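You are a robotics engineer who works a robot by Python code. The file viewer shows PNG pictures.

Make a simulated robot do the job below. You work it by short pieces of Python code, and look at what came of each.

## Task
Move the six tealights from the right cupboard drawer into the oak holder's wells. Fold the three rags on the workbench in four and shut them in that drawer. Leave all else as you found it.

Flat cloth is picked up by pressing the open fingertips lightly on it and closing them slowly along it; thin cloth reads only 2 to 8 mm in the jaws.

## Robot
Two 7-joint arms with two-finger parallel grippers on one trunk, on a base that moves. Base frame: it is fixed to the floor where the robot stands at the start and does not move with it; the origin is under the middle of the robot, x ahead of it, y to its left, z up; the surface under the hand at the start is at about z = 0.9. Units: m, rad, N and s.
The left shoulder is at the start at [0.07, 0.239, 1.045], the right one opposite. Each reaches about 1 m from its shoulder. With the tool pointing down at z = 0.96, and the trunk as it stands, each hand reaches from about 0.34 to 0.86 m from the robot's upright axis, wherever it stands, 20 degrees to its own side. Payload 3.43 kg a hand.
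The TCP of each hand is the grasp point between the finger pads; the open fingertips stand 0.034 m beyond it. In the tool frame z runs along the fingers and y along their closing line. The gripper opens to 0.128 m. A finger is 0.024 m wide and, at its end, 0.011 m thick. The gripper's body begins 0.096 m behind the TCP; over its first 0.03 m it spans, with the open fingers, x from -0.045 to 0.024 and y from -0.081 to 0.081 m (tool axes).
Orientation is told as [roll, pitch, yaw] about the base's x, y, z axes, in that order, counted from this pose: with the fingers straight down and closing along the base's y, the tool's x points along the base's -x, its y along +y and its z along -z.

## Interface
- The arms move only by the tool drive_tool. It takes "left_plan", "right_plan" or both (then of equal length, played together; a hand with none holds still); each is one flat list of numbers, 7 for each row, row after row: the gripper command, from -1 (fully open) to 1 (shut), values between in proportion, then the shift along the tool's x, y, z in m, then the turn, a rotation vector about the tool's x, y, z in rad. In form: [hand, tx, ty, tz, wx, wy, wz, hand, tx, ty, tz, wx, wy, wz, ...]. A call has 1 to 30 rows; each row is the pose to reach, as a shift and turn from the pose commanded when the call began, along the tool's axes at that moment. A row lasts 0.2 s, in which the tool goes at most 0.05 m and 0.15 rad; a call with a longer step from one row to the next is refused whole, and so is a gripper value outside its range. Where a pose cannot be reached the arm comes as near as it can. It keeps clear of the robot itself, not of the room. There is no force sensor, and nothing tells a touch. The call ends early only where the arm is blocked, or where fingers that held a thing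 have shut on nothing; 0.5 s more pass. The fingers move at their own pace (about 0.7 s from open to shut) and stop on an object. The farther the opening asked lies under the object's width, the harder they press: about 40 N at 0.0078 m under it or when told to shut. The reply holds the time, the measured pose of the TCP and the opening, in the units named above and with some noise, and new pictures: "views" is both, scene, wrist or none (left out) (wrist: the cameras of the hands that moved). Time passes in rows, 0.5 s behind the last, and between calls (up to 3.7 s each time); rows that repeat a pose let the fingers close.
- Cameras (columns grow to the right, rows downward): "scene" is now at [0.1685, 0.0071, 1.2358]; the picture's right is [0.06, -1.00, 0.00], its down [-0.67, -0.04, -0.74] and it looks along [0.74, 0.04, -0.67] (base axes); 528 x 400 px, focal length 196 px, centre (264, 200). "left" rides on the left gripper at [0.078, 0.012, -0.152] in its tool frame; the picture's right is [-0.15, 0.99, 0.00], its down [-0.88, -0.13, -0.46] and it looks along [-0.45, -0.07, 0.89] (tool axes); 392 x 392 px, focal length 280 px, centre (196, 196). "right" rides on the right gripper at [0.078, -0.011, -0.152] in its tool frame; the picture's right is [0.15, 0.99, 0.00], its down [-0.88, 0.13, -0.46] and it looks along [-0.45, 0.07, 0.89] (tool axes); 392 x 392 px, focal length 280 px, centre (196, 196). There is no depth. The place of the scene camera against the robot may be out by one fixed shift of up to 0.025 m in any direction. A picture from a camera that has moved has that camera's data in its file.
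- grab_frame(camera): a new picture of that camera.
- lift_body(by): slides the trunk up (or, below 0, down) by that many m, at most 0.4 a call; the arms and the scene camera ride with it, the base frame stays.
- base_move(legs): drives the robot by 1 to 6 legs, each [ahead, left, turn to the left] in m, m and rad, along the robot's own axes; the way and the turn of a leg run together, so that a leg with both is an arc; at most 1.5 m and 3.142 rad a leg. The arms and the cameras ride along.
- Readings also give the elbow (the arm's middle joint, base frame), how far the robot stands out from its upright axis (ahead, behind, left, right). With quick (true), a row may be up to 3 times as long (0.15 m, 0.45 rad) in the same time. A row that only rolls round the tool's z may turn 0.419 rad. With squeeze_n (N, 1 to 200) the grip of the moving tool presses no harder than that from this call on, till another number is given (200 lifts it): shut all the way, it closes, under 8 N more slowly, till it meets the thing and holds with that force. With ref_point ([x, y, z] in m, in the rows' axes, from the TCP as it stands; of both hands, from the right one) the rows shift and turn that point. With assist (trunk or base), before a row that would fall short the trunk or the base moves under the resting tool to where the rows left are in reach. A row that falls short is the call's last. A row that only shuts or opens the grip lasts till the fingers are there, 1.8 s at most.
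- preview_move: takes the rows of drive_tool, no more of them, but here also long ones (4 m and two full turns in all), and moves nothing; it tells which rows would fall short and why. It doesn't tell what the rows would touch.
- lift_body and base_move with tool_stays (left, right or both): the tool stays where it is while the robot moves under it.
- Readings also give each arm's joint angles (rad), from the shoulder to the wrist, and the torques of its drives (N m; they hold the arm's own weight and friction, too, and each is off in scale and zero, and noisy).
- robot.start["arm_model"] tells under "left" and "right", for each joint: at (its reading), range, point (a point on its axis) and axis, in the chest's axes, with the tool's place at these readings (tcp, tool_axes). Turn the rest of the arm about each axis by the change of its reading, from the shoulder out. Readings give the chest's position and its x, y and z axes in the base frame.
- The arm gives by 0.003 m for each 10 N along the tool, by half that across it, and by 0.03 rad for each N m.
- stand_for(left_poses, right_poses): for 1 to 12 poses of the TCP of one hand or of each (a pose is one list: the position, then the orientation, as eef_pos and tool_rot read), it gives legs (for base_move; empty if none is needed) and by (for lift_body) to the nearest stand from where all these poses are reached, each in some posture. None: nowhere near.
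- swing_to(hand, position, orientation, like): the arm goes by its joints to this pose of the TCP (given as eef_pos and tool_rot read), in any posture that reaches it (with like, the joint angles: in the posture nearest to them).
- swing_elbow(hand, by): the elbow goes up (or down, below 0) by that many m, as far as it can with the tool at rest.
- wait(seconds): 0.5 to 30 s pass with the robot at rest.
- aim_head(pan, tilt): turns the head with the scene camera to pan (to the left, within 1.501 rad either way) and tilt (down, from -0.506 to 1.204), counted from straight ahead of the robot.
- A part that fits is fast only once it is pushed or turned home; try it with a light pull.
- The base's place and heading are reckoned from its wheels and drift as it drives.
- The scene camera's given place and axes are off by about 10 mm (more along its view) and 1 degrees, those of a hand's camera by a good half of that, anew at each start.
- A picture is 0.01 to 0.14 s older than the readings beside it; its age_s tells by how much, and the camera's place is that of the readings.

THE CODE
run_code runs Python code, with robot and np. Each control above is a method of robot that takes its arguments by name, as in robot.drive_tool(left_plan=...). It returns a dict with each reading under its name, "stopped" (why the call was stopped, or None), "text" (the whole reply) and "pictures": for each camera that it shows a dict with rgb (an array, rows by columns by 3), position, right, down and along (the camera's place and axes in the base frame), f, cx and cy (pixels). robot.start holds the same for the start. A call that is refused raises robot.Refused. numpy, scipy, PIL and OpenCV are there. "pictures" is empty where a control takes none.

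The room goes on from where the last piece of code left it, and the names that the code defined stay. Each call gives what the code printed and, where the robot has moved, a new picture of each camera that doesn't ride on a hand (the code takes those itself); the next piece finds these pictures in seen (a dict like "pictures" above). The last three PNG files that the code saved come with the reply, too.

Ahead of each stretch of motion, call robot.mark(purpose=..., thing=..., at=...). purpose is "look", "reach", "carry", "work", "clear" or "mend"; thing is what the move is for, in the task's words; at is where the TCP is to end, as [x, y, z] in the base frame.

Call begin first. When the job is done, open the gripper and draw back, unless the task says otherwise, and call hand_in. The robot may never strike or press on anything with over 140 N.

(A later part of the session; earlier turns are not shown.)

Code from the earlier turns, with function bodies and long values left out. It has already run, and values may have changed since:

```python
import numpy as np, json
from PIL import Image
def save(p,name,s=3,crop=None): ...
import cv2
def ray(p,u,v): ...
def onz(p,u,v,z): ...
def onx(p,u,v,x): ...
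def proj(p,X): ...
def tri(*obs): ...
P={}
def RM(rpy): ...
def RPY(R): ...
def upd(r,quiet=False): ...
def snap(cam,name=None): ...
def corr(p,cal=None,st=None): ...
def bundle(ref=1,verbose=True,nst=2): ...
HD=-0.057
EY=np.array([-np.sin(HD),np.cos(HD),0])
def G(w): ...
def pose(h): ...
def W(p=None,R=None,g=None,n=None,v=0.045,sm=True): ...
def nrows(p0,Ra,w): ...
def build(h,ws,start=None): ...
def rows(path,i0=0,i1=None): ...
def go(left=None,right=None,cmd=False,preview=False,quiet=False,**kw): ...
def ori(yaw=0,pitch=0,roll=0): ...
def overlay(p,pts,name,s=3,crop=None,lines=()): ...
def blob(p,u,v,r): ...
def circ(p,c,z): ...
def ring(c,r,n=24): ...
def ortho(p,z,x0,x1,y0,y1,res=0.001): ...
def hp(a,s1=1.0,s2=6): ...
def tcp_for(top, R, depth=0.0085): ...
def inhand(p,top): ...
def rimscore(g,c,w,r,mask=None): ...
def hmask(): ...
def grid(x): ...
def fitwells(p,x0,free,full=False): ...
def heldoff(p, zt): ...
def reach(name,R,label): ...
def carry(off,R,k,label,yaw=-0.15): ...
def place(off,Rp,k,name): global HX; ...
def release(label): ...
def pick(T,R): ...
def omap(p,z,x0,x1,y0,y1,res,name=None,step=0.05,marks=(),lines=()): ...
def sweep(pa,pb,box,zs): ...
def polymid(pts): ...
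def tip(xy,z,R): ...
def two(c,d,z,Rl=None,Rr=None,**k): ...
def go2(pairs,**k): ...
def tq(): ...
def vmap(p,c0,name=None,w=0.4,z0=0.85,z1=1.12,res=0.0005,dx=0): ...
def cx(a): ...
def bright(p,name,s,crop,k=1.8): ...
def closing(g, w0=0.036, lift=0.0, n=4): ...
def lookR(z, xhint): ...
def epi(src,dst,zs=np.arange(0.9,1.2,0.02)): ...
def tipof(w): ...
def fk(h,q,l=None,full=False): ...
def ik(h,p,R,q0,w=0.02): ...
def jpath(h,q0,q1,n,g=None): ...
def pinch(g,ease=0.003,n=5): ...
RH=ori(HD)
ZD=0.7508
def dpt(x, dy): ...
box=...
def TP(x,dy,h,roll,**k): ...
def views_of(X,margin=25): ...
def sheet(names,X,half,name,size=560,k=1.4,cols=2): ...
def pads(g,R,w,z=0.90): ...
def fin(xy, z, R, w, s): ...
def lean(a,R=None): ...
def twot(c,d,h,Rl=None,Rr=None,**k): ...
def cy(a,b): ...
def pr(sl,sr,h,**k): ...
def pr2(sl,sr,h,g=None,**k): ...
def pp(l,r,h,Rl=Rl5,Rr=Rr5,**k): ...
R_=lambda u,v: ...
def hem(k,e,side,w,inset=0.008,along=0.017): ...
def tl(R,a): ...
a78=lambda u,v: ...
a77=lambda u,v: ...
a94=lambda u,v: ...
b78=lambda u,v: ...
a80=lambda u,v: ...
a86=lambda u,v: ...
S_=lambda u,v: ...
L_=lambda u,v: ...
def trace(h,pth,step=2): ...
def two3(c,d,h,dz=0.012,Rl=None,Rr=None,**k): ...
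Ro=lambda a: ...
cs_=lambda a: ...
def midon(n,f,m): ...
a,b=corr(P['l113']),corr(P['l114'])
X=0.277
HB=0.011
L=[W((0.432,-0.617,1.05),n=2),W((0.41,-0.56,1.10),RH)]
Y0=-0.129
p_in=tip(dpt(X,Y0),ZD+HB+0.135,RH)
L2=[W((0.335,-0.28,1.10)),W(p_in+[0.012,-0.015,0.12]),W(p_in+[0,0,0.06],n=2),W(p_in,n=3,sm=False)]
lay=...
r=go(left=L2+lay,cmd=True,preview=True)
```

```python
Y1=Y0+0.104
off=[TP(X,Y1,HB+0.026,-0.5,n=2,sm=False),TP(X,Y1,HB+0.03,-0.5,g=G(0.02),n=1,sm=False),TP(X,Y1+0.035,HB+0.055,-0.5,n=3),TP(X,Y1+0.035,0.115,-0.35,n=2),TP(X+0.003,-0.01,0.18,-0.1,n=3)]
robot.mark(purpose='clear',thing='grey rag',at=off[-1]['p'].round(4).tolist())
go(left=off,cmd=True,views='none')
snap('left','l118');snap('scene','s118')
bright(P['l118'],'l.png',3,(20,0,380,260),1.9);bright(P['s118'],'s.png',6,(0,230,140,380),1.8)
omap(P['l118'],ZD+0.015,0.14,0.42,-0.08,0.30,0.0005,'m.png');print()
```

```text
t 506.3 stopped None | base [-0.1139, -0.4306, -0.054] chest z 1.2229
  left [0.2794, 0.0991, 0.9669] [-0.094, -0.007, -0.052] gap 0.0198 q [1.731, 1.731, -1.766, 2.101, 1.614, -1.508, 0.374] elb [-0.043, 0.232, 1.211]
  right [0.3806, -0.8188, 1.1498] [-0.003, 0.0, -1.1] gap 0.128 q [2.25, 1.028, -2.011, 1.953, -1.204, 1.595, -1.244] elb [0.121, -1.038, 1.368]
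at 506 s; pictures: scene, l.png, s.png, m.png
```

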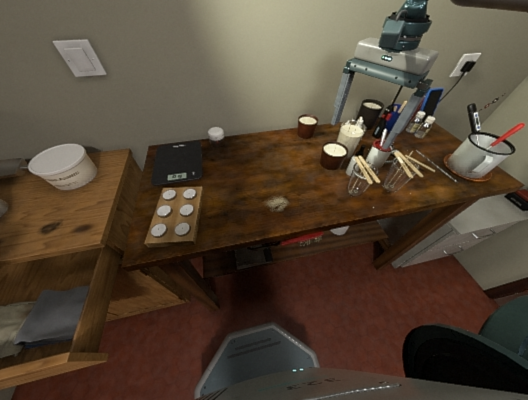

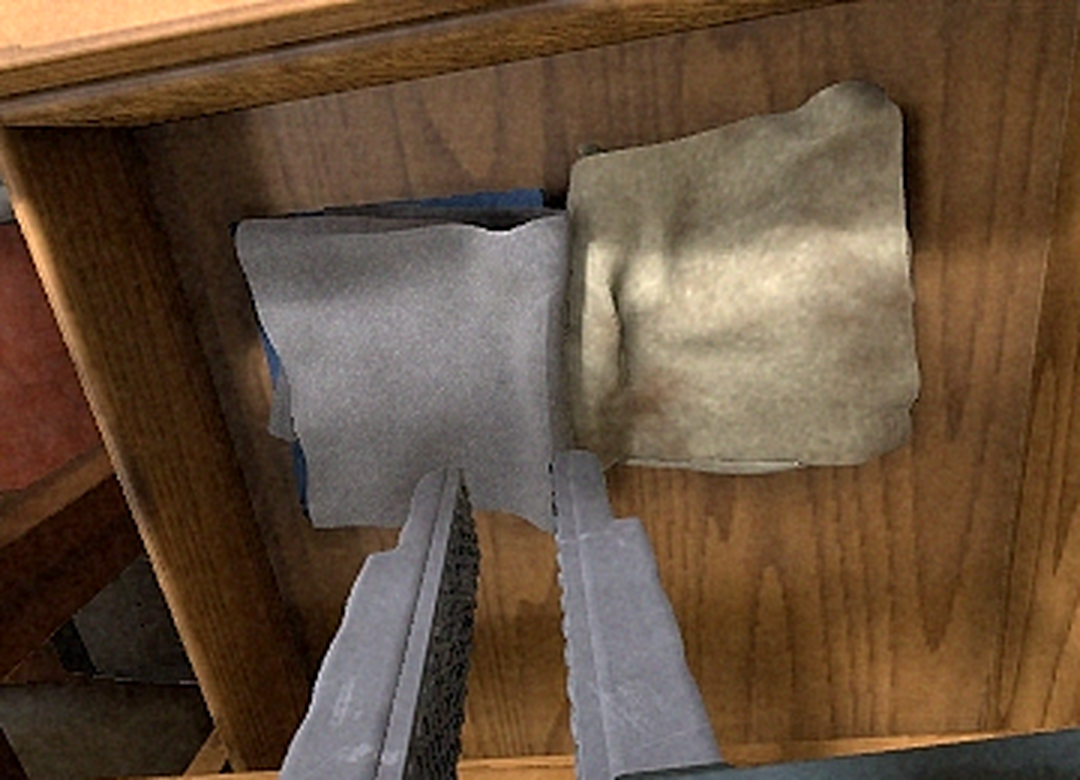

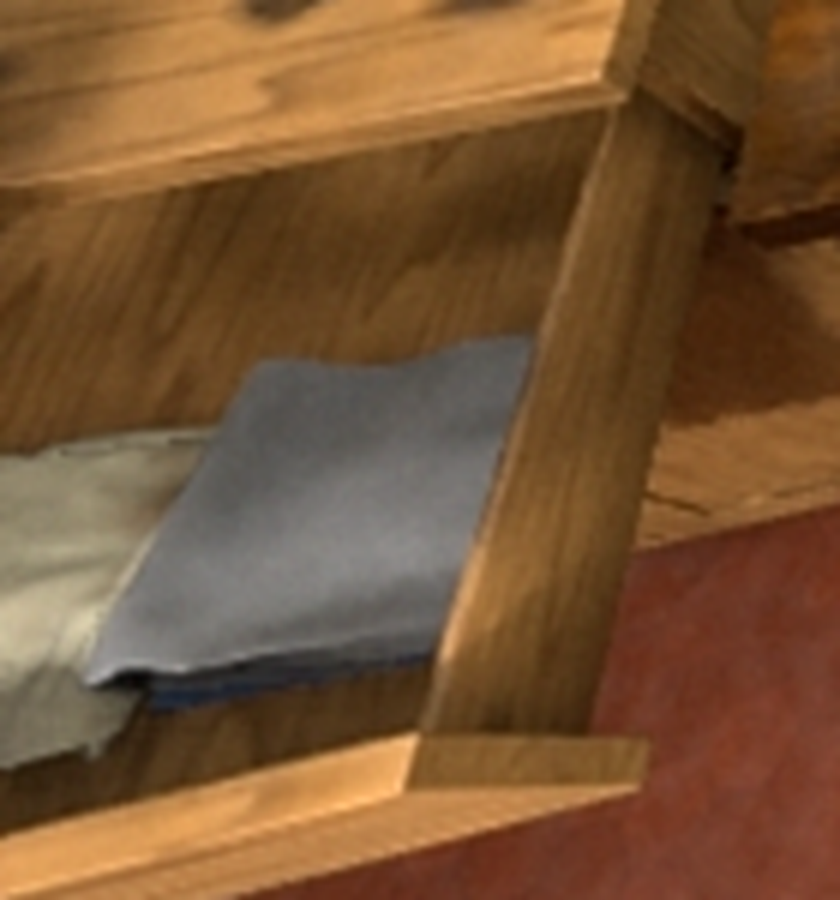

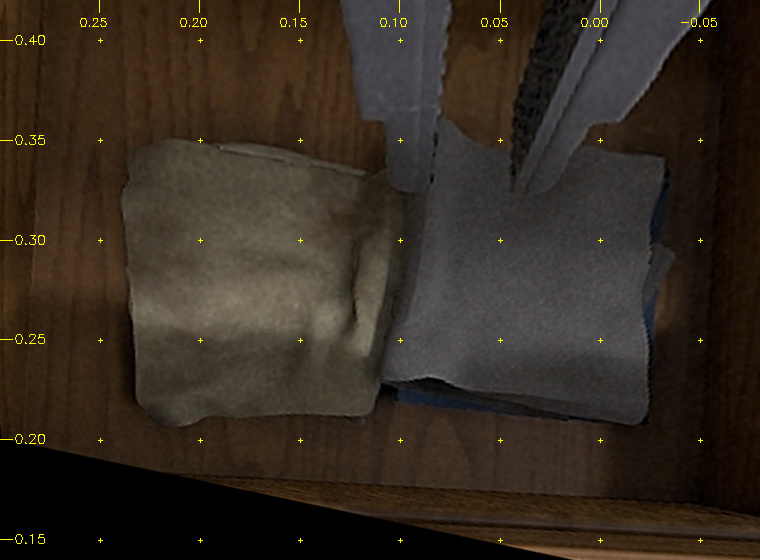

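```python
bright(P['l118'],'a.png',7,(85,45,235,195),2.2);bright(P['l117'],'b.png',5,(70,30,300,250),2.0)
bright(P['r105'],'c.png',14,(92,52,152,96),2.2)
c8,c7,c6,c0_=corr(P['l118']),corr(P['l117']),corr(P['l116']),corr(P['l100'])
A8=lambda u,v:(c8,20+u/3,v/3);A7=lambda u,v:(c7,u/2.5,v/2.5);A6=lambda u,v:(c6,u/2,v/2);A0=lambda u,v:(c0_,u/2.5,v/2.5)
print('cream near fold corner',tri(A8(578,160),A7(620,150),A6(622,90)))
print('cream kink',tri(A7(574,368),A6(603,190),A0(578,245)))
print('cream far fold corner',tri(A7(590,572),A6(596,321),A0(585,394)))
print('blue near fold corner',tri(A8(541,190),A7(570,185),A6(598,112)))
print('grey near right',tri(A8(238,226),(corr(P['s118']),437/6,230+640/6)))
print('grey near left',tri(A8(565,215),(corr(P['s118']),88/6,230+682/6)))
print('grey far left',tri(A8(550,532),(corr(P['s118']),258/6,230+362/6)))
print('peep',onz(*A8(270,432),0.77),onz(*A7(286,435),0.775),tri(A8(270,432),A7(286,435)))
```

```text
cream near fold corner (array([0.2125, 0.1146, 0.7641]), [0.0021, 0.0015, 0.0013])
cream kink (array([0.2594, 0.0996, 0.7783]), [0.0027, 0.0024, 0.0017])
cream far fold corner (array([0.332 , 0.0933, 0.7755]), [0.0006, 0.0007, 0.0012])
blue near fold corner (array([0.2193, 0.1006, 0.767 ]), [0.0008, 0.002, 0.0016])
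grey near right (array([ 0.2091, -0.0163,  0.7756]), [0.0003, 0.0003])
grey near left (array([0.2295, 0.1096, 0.7853]), [0.0009, 0.0009])
grey far left (array([0.3483, 0.0822, 0.7951]), [0.0002, 0.0002])
peep [ 0.2915 -0.0351  0.77  ] [ 0.2858 -0.0241  0.775 ] (array([ 0.2928, -0.0391,  0.762 ]), [0.0008, 0.0008])
at 506 s; pictures: a.png, b.png, c.png
```

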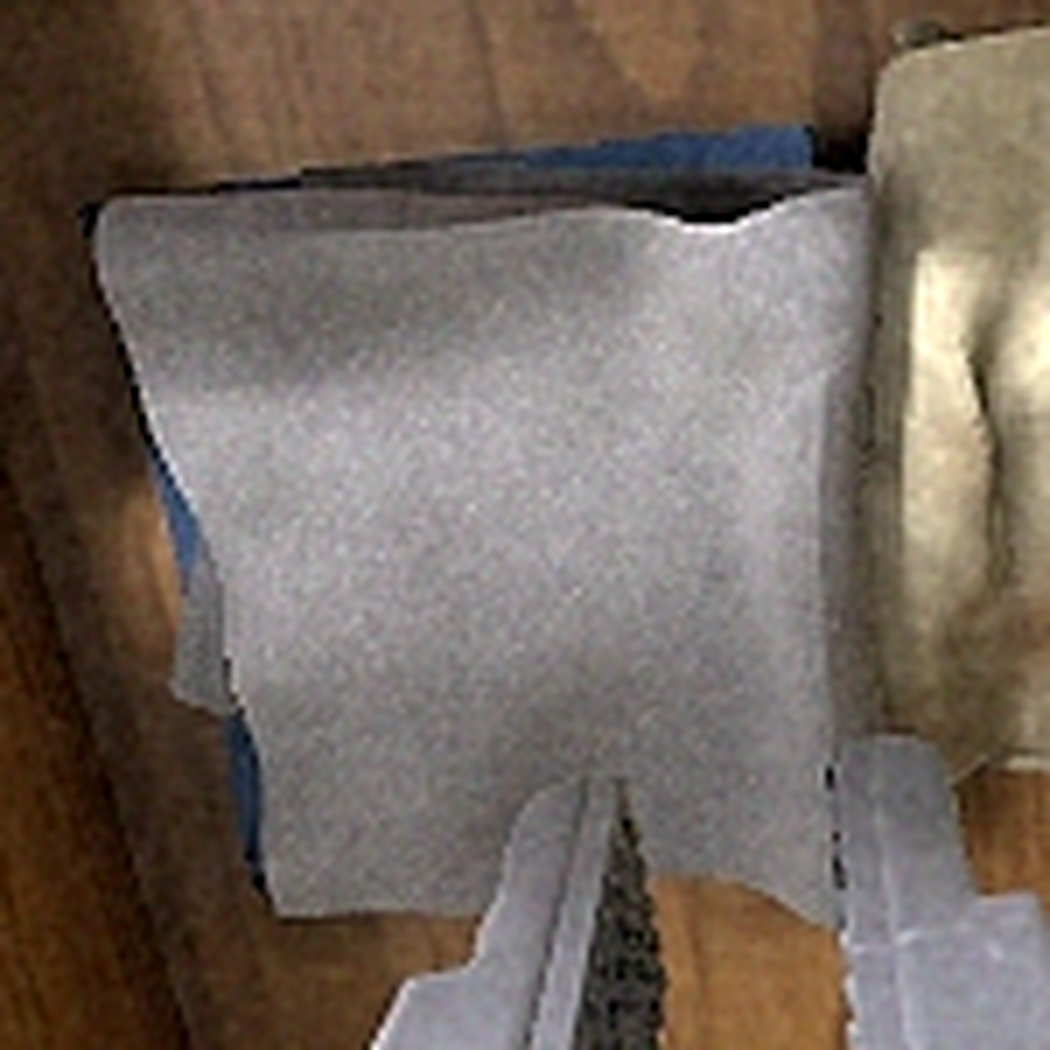

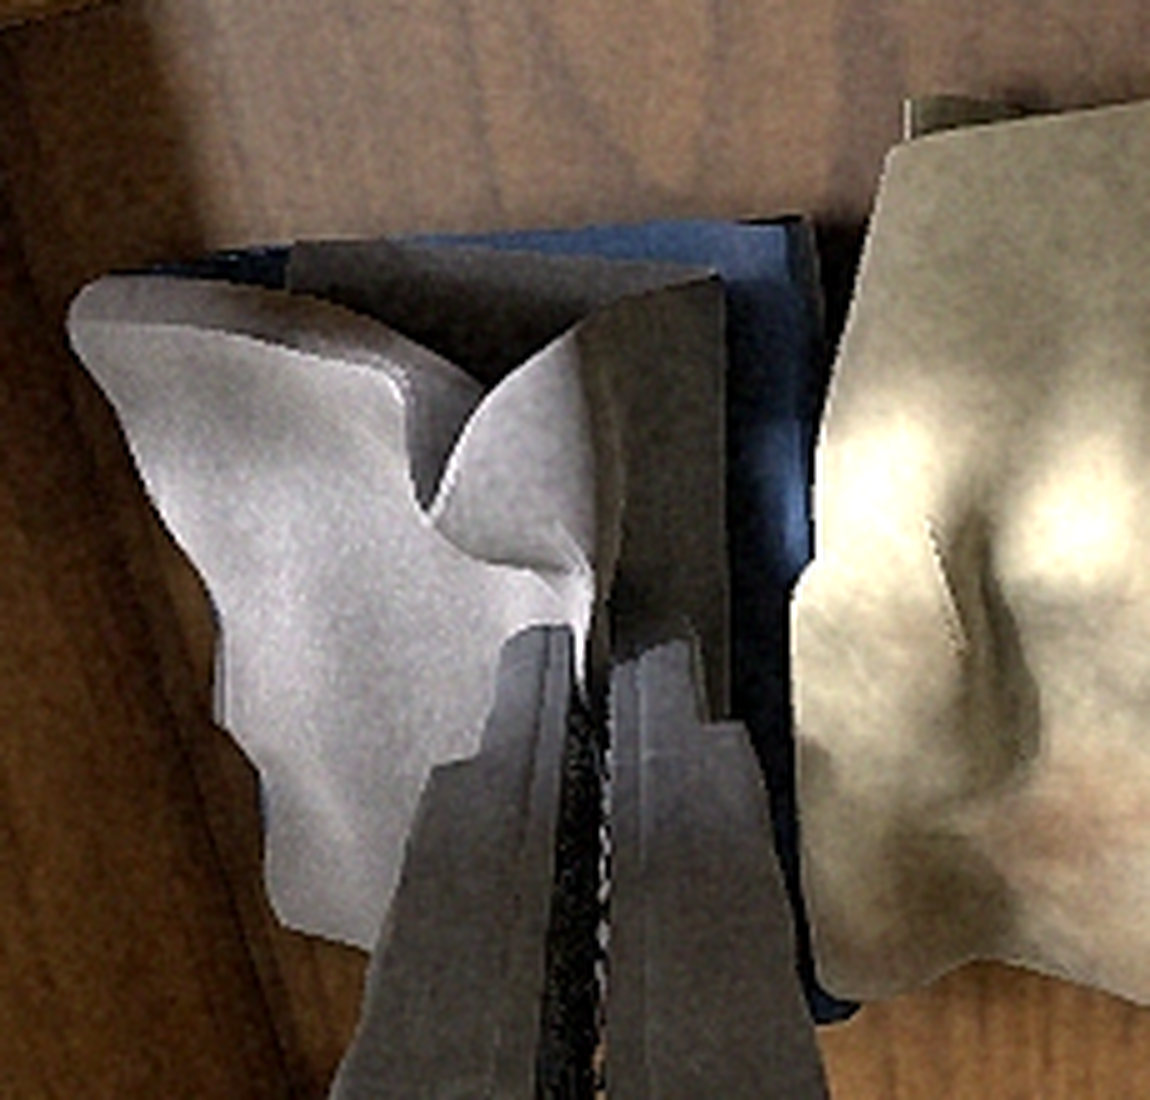

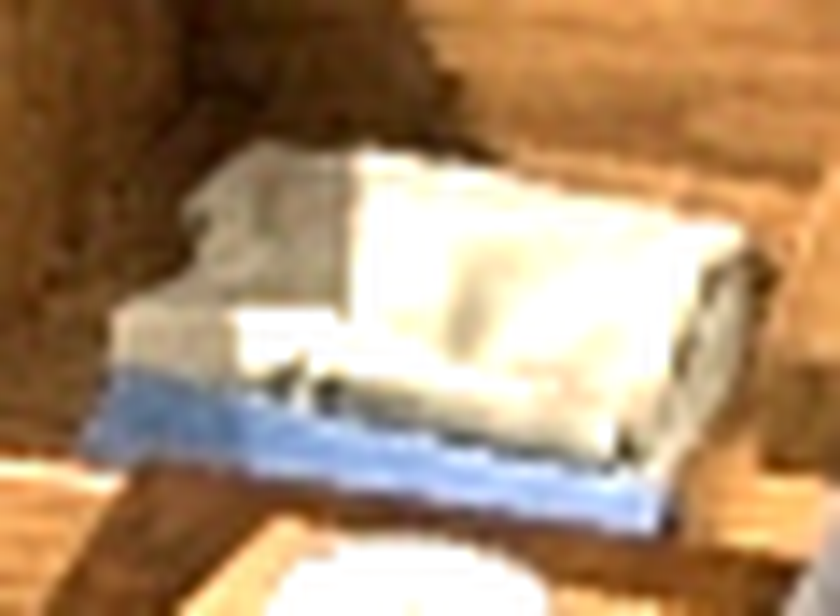

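```python
zc=ZD+0.012
ims=[]
for k in('l68','l100','l118','l116'):
    im=omap(P[k],zc,0.18,0.38,0.06,0.27,0.00035,None,step=0.05);ims.append(np.clip(im.astype(np.float32)*2.0,0,255).astype(np.uint8))
Image.fromarray(np.vstack([np.hstack(ims[:2]),np.hstack(ims[2:])])).save('a.png')
bright(P['l118'],'b.png',7,(195,15,340,170),2.0)
a=bright(P['r105'],None,12,(92,52,152,96),1.25);b=bright(P['r106'],None,12,(84,54,144,98),1.25)
Image.fromarray(np.vstack([a,b])).save('c.png')
for k in('l68','l100','l118','l116','l117','r105'):print(k,corr(P[k])['position'].round(3))
```

```text
l68 [0.203 0.095 1.112]
l100 [0.203 0.101 1.119]
l118 [0.204 0.131 1.119]
l116 [ 0.194 -0.004  1.087]
l117 [0.205 0.177 0.948]
r105 [ 0.481 -0.782  1.218]
at 506 s; pictures: a.png, b.png, c.png
```

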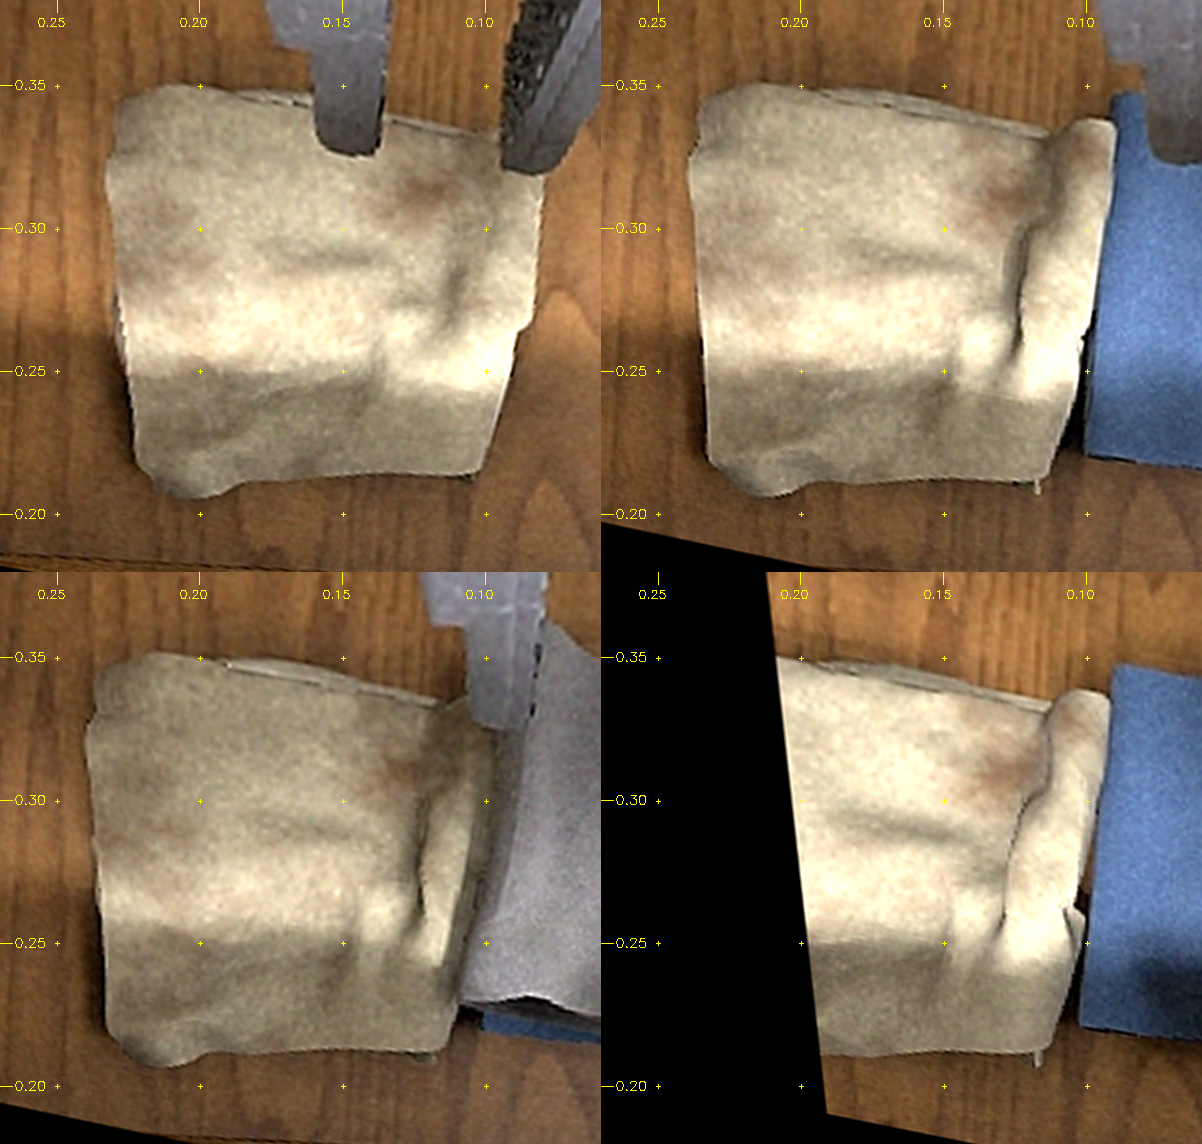

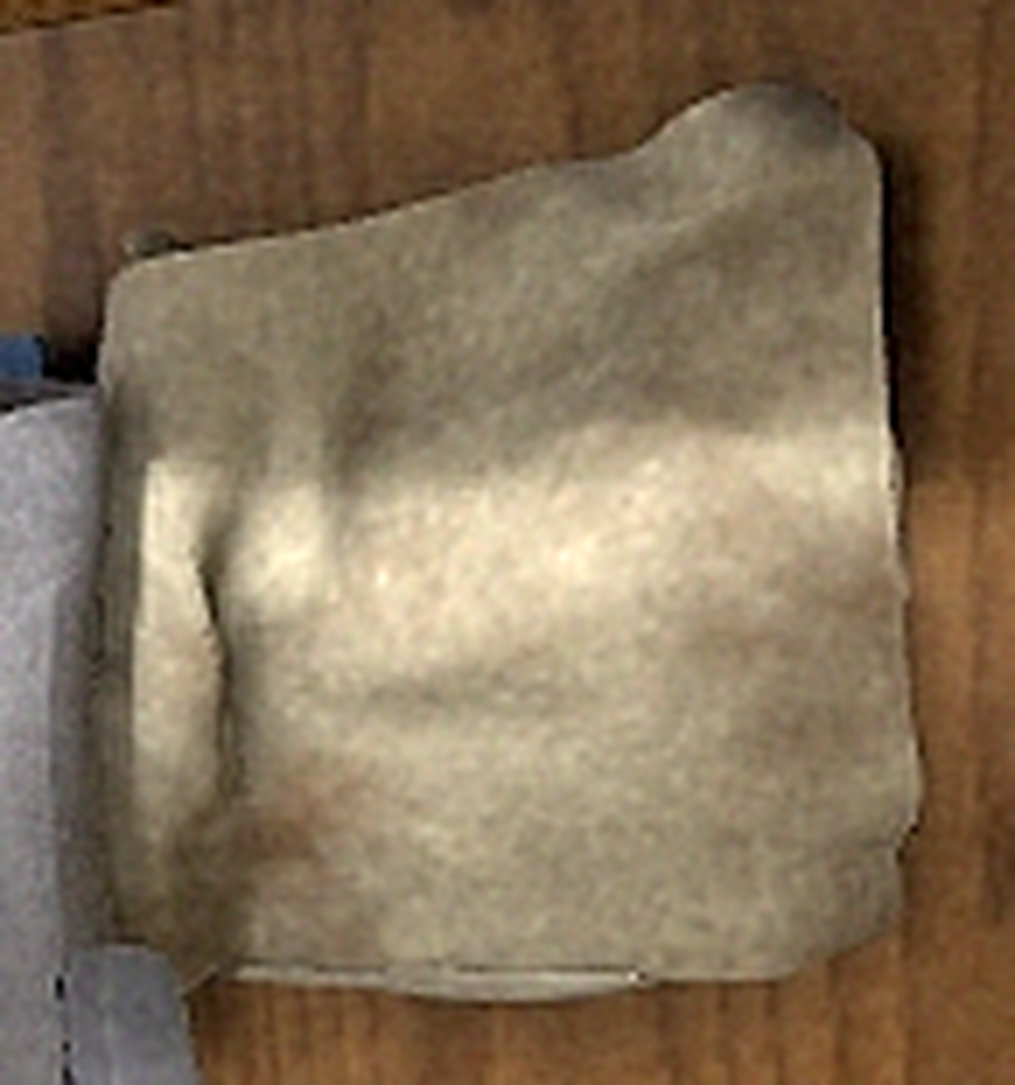

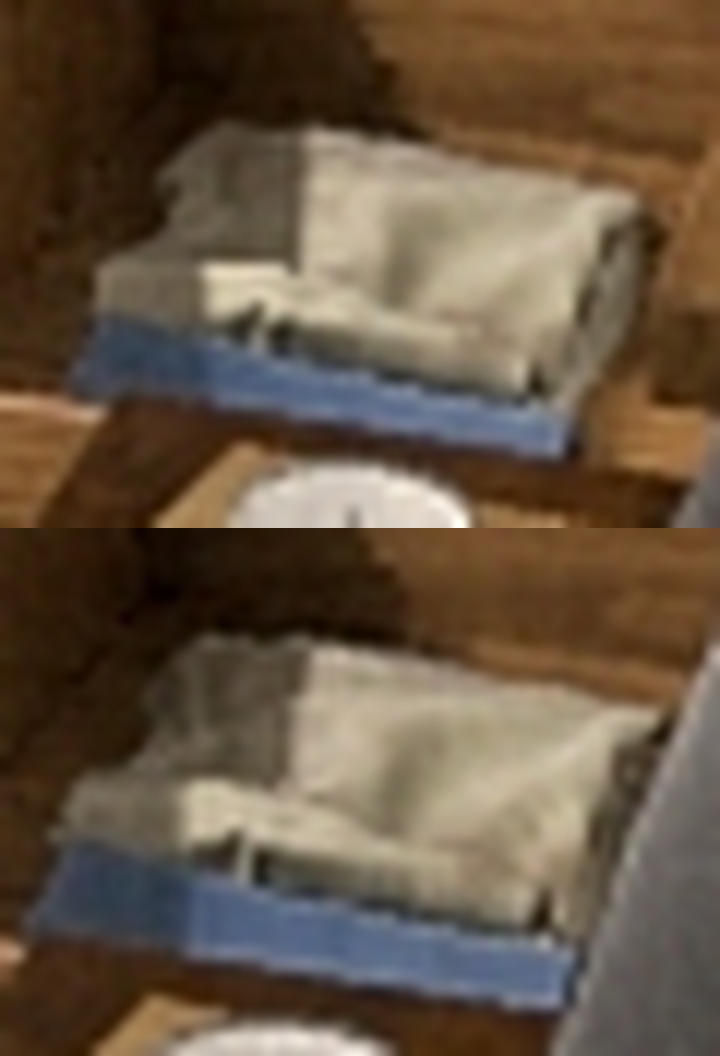

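```python
Rs=ori(HD,0,-0.06);w1,w2=0.03,0.084
Fa=np.array([0.288,0.187]);Fb=Fa+EY[:2]*0.028;zt_=ZD+0.003
pa=fin(Fa,zt_,Rs,w1,1);pb=fin(Fb,zt_,Rs,w1,1);pc=fin(Fb,zt_,Rs,w2,1)
print(pa,pb,pc)
L=[W(pa+[0,0,0.05],Rs,g=G(w1)),W(pa+[0,0,0.012],n=2),W(pa,n=2,sm=False)]
L2=[W(pb,n=3,sm=False),W(pc,g=G(w2),n=6,sm=False),W(pc+[0,0,0.06],n=2),W(tip(dpt(0.27,0.03),ZD+0.18,RH),RH,g=G(0.06),n=3)]
r=go(left=L+L2,cmd=True,preview=True)
if 'every row' in r['text']:
    robot.mark(purpose='mend',thing='cream rag, smooth the packet',at=pc.round(4).tolist())
    go(left=L,cmd=True,views='none')
    print('held back by',pose('left')[0][2]-pa[2])
    snap('left','l119');bright(P['l119'],'l.png',2.5,(0,0,392,300),1.9);print()
```

```text
[0.287  0.1686 0.789 ] [0.2885 0.1966 0.789 ] [0.287  0.1697 0.7906]
rows 22 every row is in reach
t 509.2 stopped None | base [-0.1139, -0.4305, -0.054] chest z 1.2229
  left [0.2871, 0.1696, 0.793] [-0.056, 0.002, -0.052] gap 0.0282 q [1.447, 1.611, -2.005, 1.798, 1.499, -1.014, 0.195] elb [0.002, 0.23, 1.208]
  right [0.3803, -0.8188, 1.1499] [-0.002, 0.0, -1.1] gap 0.128 q [2.25, 1.028, -2.011, 1.953, -1.204, 1.595, -1.244] elb [0.121, -1.038, 1.368]
held back by 0.0040319195093745375
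at 509 s; pictures: scene, l.png
```

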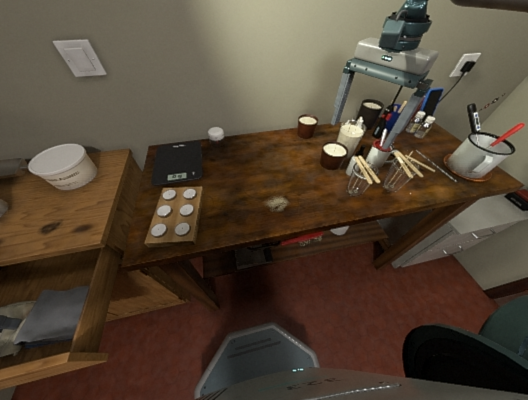

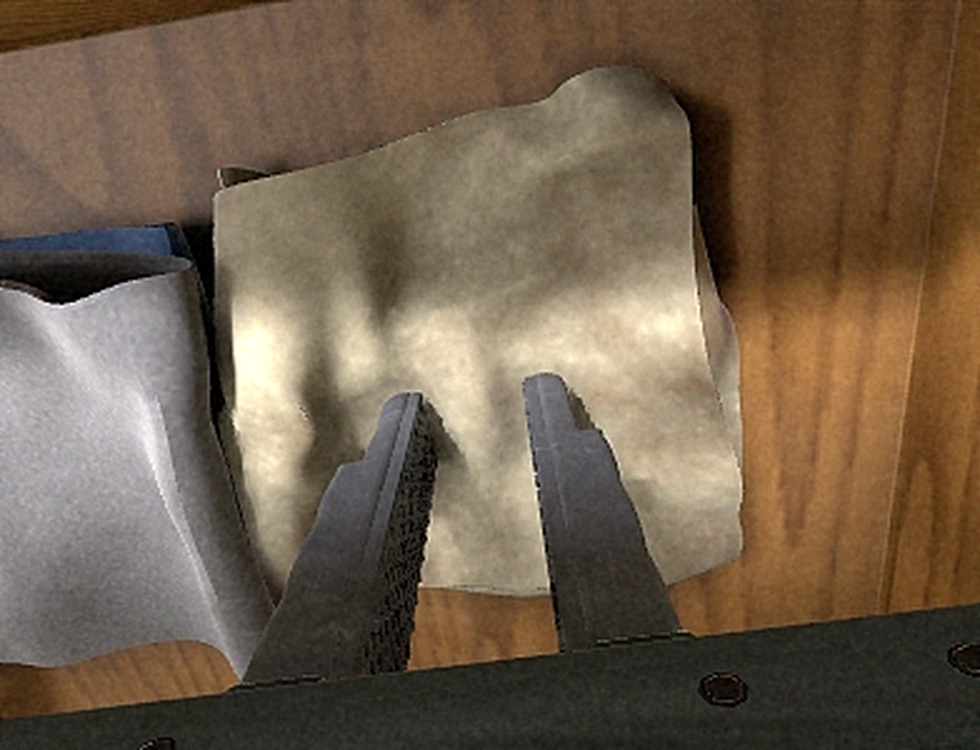

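```python
zt_=ZD+0.0045;Rs2=ori(HD,0,-0.12)
pb=fin(Fb,zt_,Rs,w1,1);pb2=fin(Fb,zt_,Rs2,w1+0.008,1);pc=fin(Fb,zt_,ori(HD,0,-0.085),w2,1)
L2=[W(pb,n=3,sm=False),W(pb2,Rs2,g=G(w1+0.008),n=1),W(pc,ori(HD,0,-0.085),g=G(w2),n=5,sm=False),W(pc+[0,0,0.06],n=2),W(tip(dpt(0.27,0.02),ZD+0.18,RH),RH,g=G(0.06),n=3)]
go(left=L2,cmd=True,views='none')
snap('left','l120');snap('scene','s120')
bright(P['l120'],'l.png',3,(20,0,380,260),1.9);bright(P['s120'],'s.png',6,(0,230,140,380),1.8)
omap(P['l120'],ZD+0.015,0.14,0.42,-0.08,0.30,0.0005,'m.png');print()
```

```text
t 512.5 stopped None | base [-0.1139, -0.4306, -0.054] chest z 1.2244
  left [0.2709, 0.1261, 0.9675] [0.003, -0.004, -0.054] gap 0.0605 q [1.703, 1.754, -1.738, 2.112, 1.525, -1.546, 0.365] elb [-0.054, 0.231, 1.213]
  right [0.3806, -0.8185, 1.15] [-0.003, 0.0, -1.1] gap 0.128 q [2.262, 1.025, -2.032, 1.955, -1.201, 1.583, -1.248] elb [0.12, -1.037, 1.372]
at 513 s; pictures: scene, l.png, s.png, m.png
```

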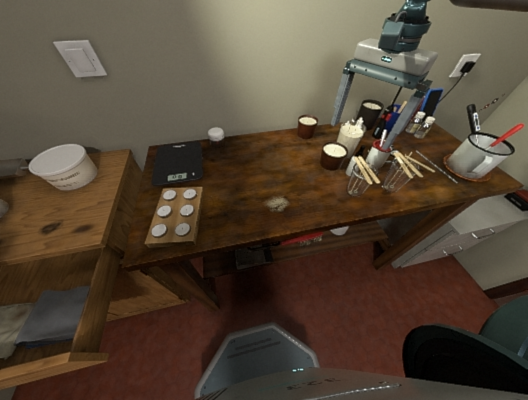

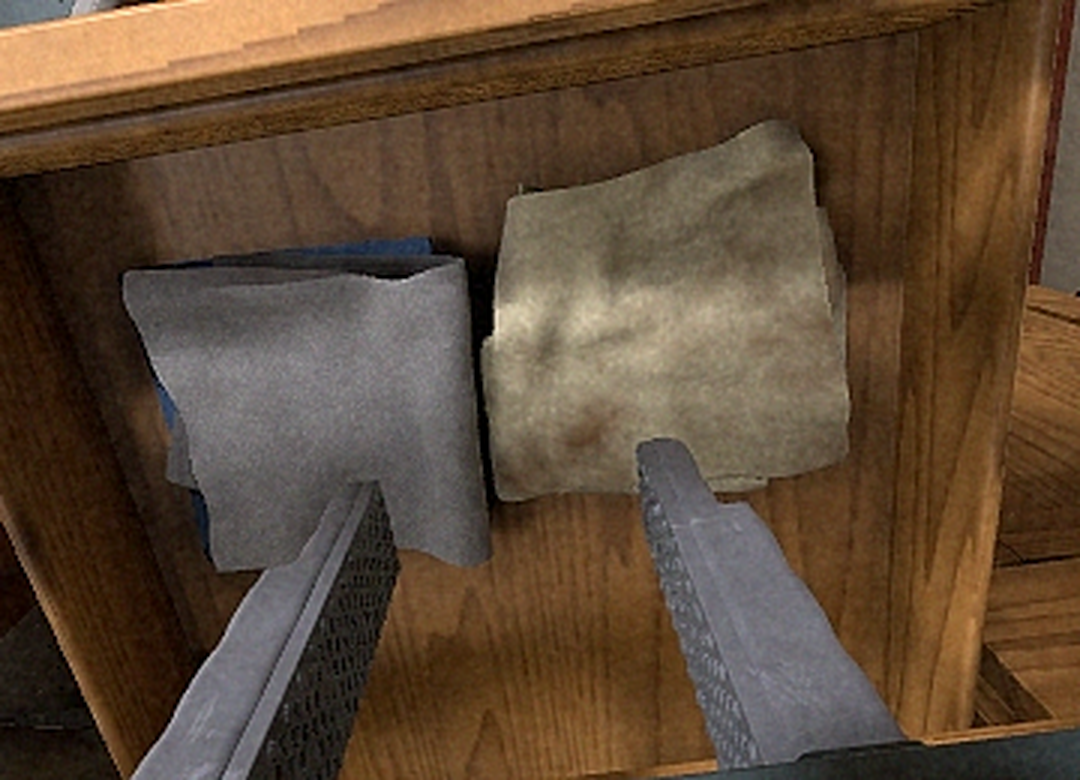

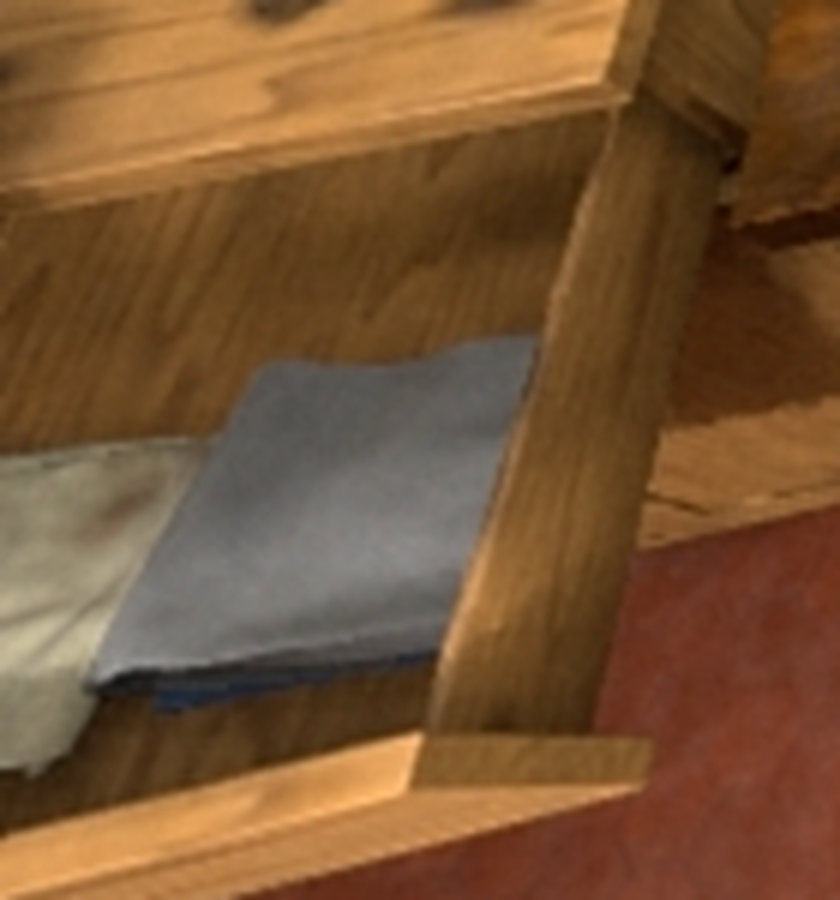

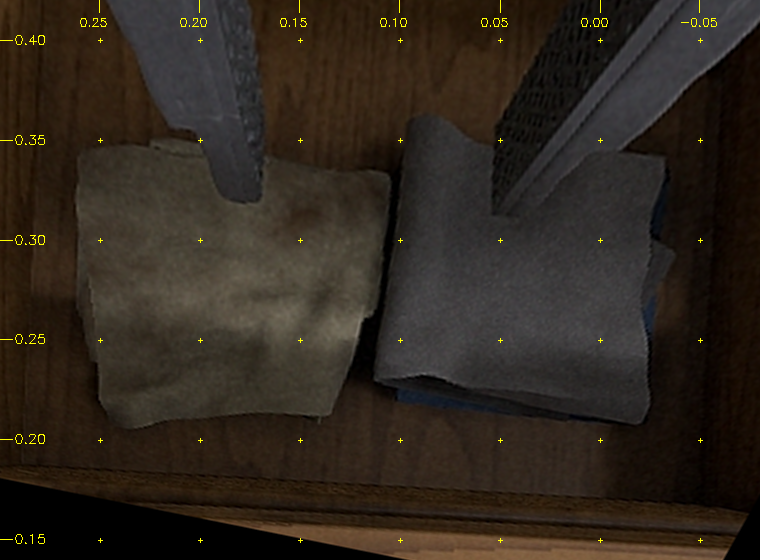

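```python
c9=corr(P['l120']);cs=corr(P['s120'])
A9=lambda u,v:(c9,20+u/3,v/3);S9=lambda u,v:(cs,u/6,230+v/6)
print('grey far left',tri(A9(478,565),S9(266,363)));print('grey near left',tri(A9(463,262),S9(92,684)));print('grey near right',tri(A9(125,275),S9(440,638)))
print('blue near left',tri(A9(428,238),S9(160,708)))
print('cream near fold',tri(A9(508,200),S9(50,760)))
bright(P['l120'],'a.png',7,(50,65,200,200),2.2);print()
```

```text
grey far left (array([0.3542, 0.091 , 0.7833]), [0.0002, 0.0002])
grey near left (array([0.2303, 0.1137, 0.7807]), [0.0009, 0.0009])
grey near right (array([ 0.2094, -0.016 ,  0.7757]), [0.0009, 0.0009])
blue near left (array([0.2199, 0.1007, 0.7613]), [0.0001, 0.0001])
cream near fold (array([0.2123, 0.1348, 0.763 ]), [0.0005, 0.0005])
at 513 s; pictures: a.png
```

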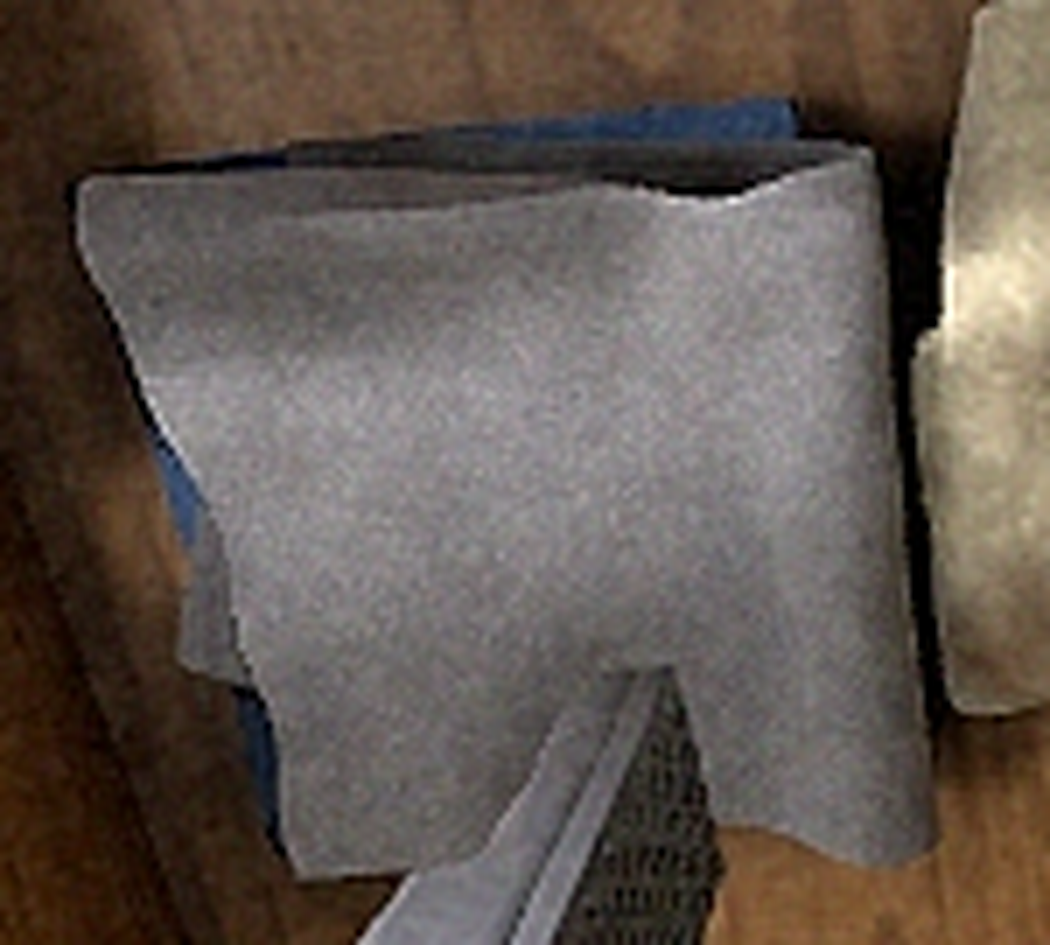

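```python
Rv=ori(HD,0,0.5);pv=tip((0.335,-0.005),0.822,Rv)
cam=pv+Rv@np.array([0.078,0.012,-0.152]);print(cam,[ (pv+Rv@np.array([a,b,-0.096])).round(3) for a in(-0.045,0.024) for b in(-0.081,0.081)])
L=[W(pv+[-0.02,0.03,0.05],ori(HD,0,0.3),g=G(0.09)),W(pv,Rv,g=G(0.10),n=2,sm=False)]
r=go(left=L,cmd=True,preview=True)
```

```text
[ 0.2526 -0.0791  0.991 ] [array([ 0.372, -0.141,  0.897]), array([0.38 , 0.001, 0.975]), array([ 0.303, -0.137,  0.897]), array([0.312, 0.005, 0.975])]
rows 6 every row is in reach
at 513 s; pictures: scene
```

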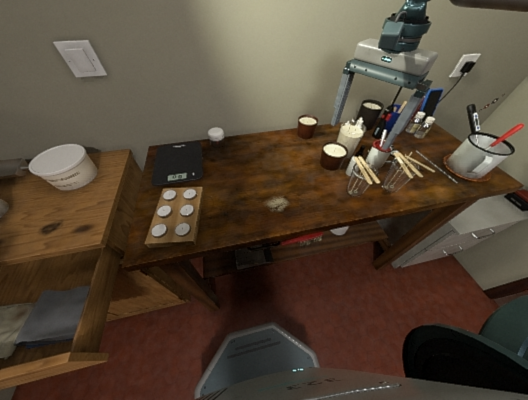

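```python
r=robot.grab_frame(camera='left')
from PIL import Image
im=r['pictures']['left']['rgb']
Image.fromarray(im).resize((1176,1176),Image.LANCZOS).save('l_now.png')
r2=robot.grab_frame(camera='scene')
Image.fromarray(r2['pictures']['scene']['rgb']).resize((1056,800),Image.LANCZOS).save('s_now.png')
print(r['text'])
```

```text
taken
at 513 s; pictures: l_now.png, s_now.png
```

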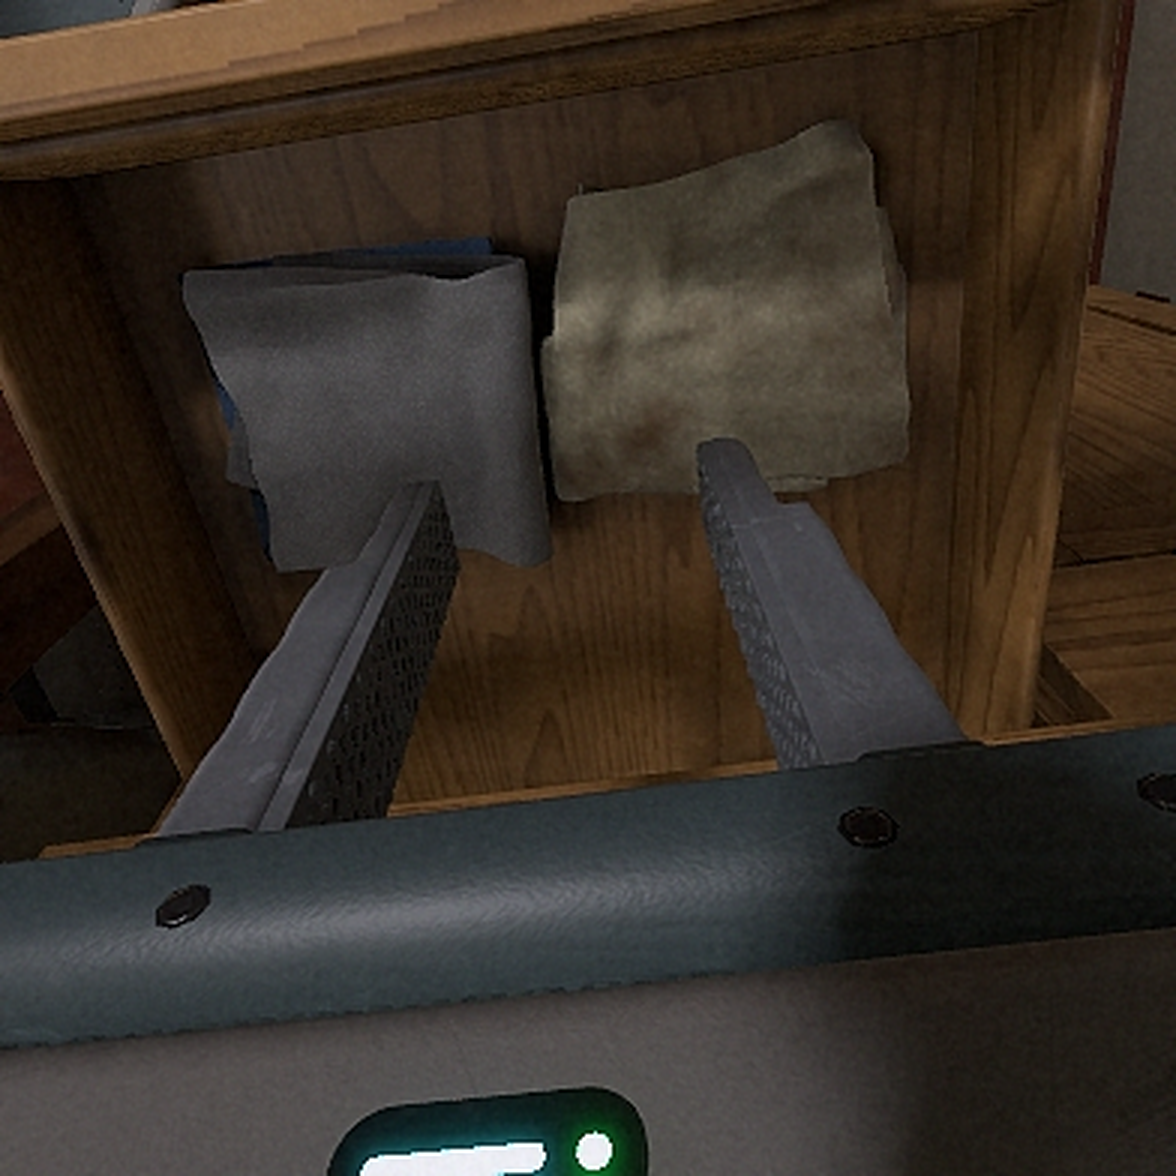

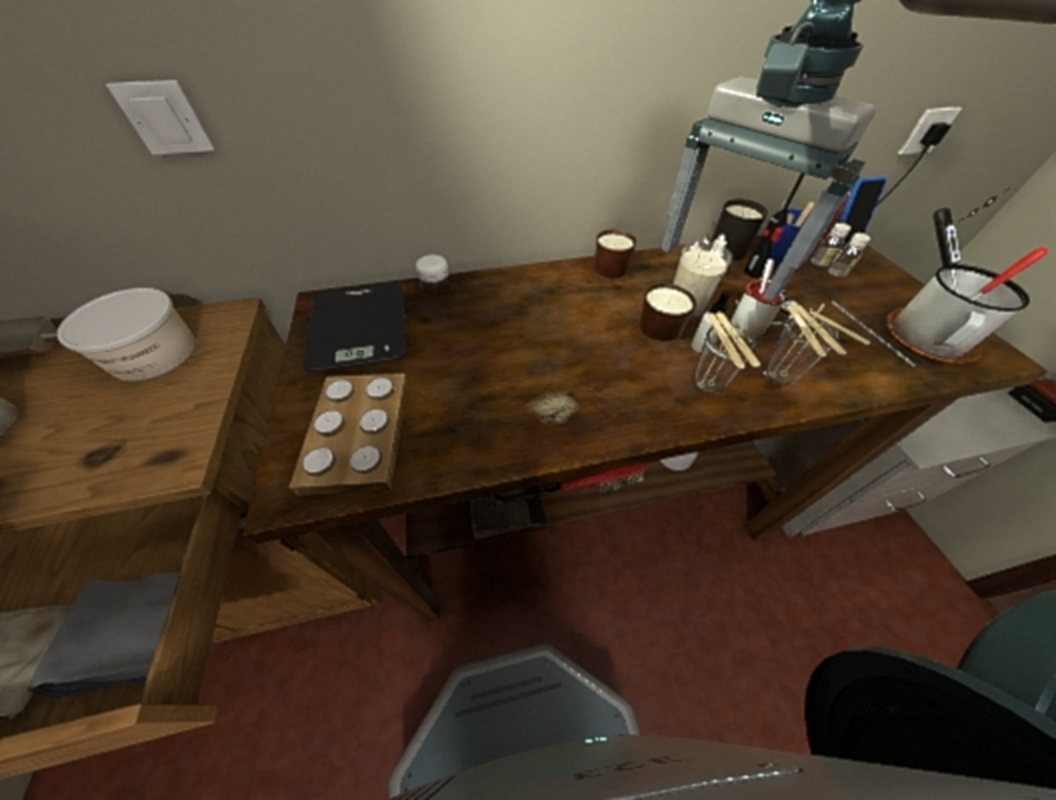

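```python
def tiles(names,name,size=588,k=1.5,cols=2,crops={}):
    T=[]
    for n_ in names:
        im=np.clip(np.asarray(P[n_]['rgb']).astype(np.float32)*k,0,255).astype(np.uint8)
        im=Image.fromarray(im)
        if n_ in crops: im=im.crop(crops[n_])
        t=np.array(im.resize((size,size),Image.LANCZOS));cv2.putText(t,n_,(5,20),0,0.7,(255,255,0),2);T.append(t)
    while len(T)%cols:T.append(np.zeros_like(T[0]))
    Image.fromarray(np.vstack([np.hstack(T[i:i+cols]) for i in range(0,len(T),cols)])).save(name)
tiles(['l110','r110','l111','r111'],'a.png')
tiles(['l112','r112','l113','l115'],'b.png')
sheet(['s110','s112','s114','s115'],(0.42,-0.56,0.92),0.18,'c.png',size=588,k=1.6)
```

```text
at 513 s; pictures: a.png, b.png, c.png
```

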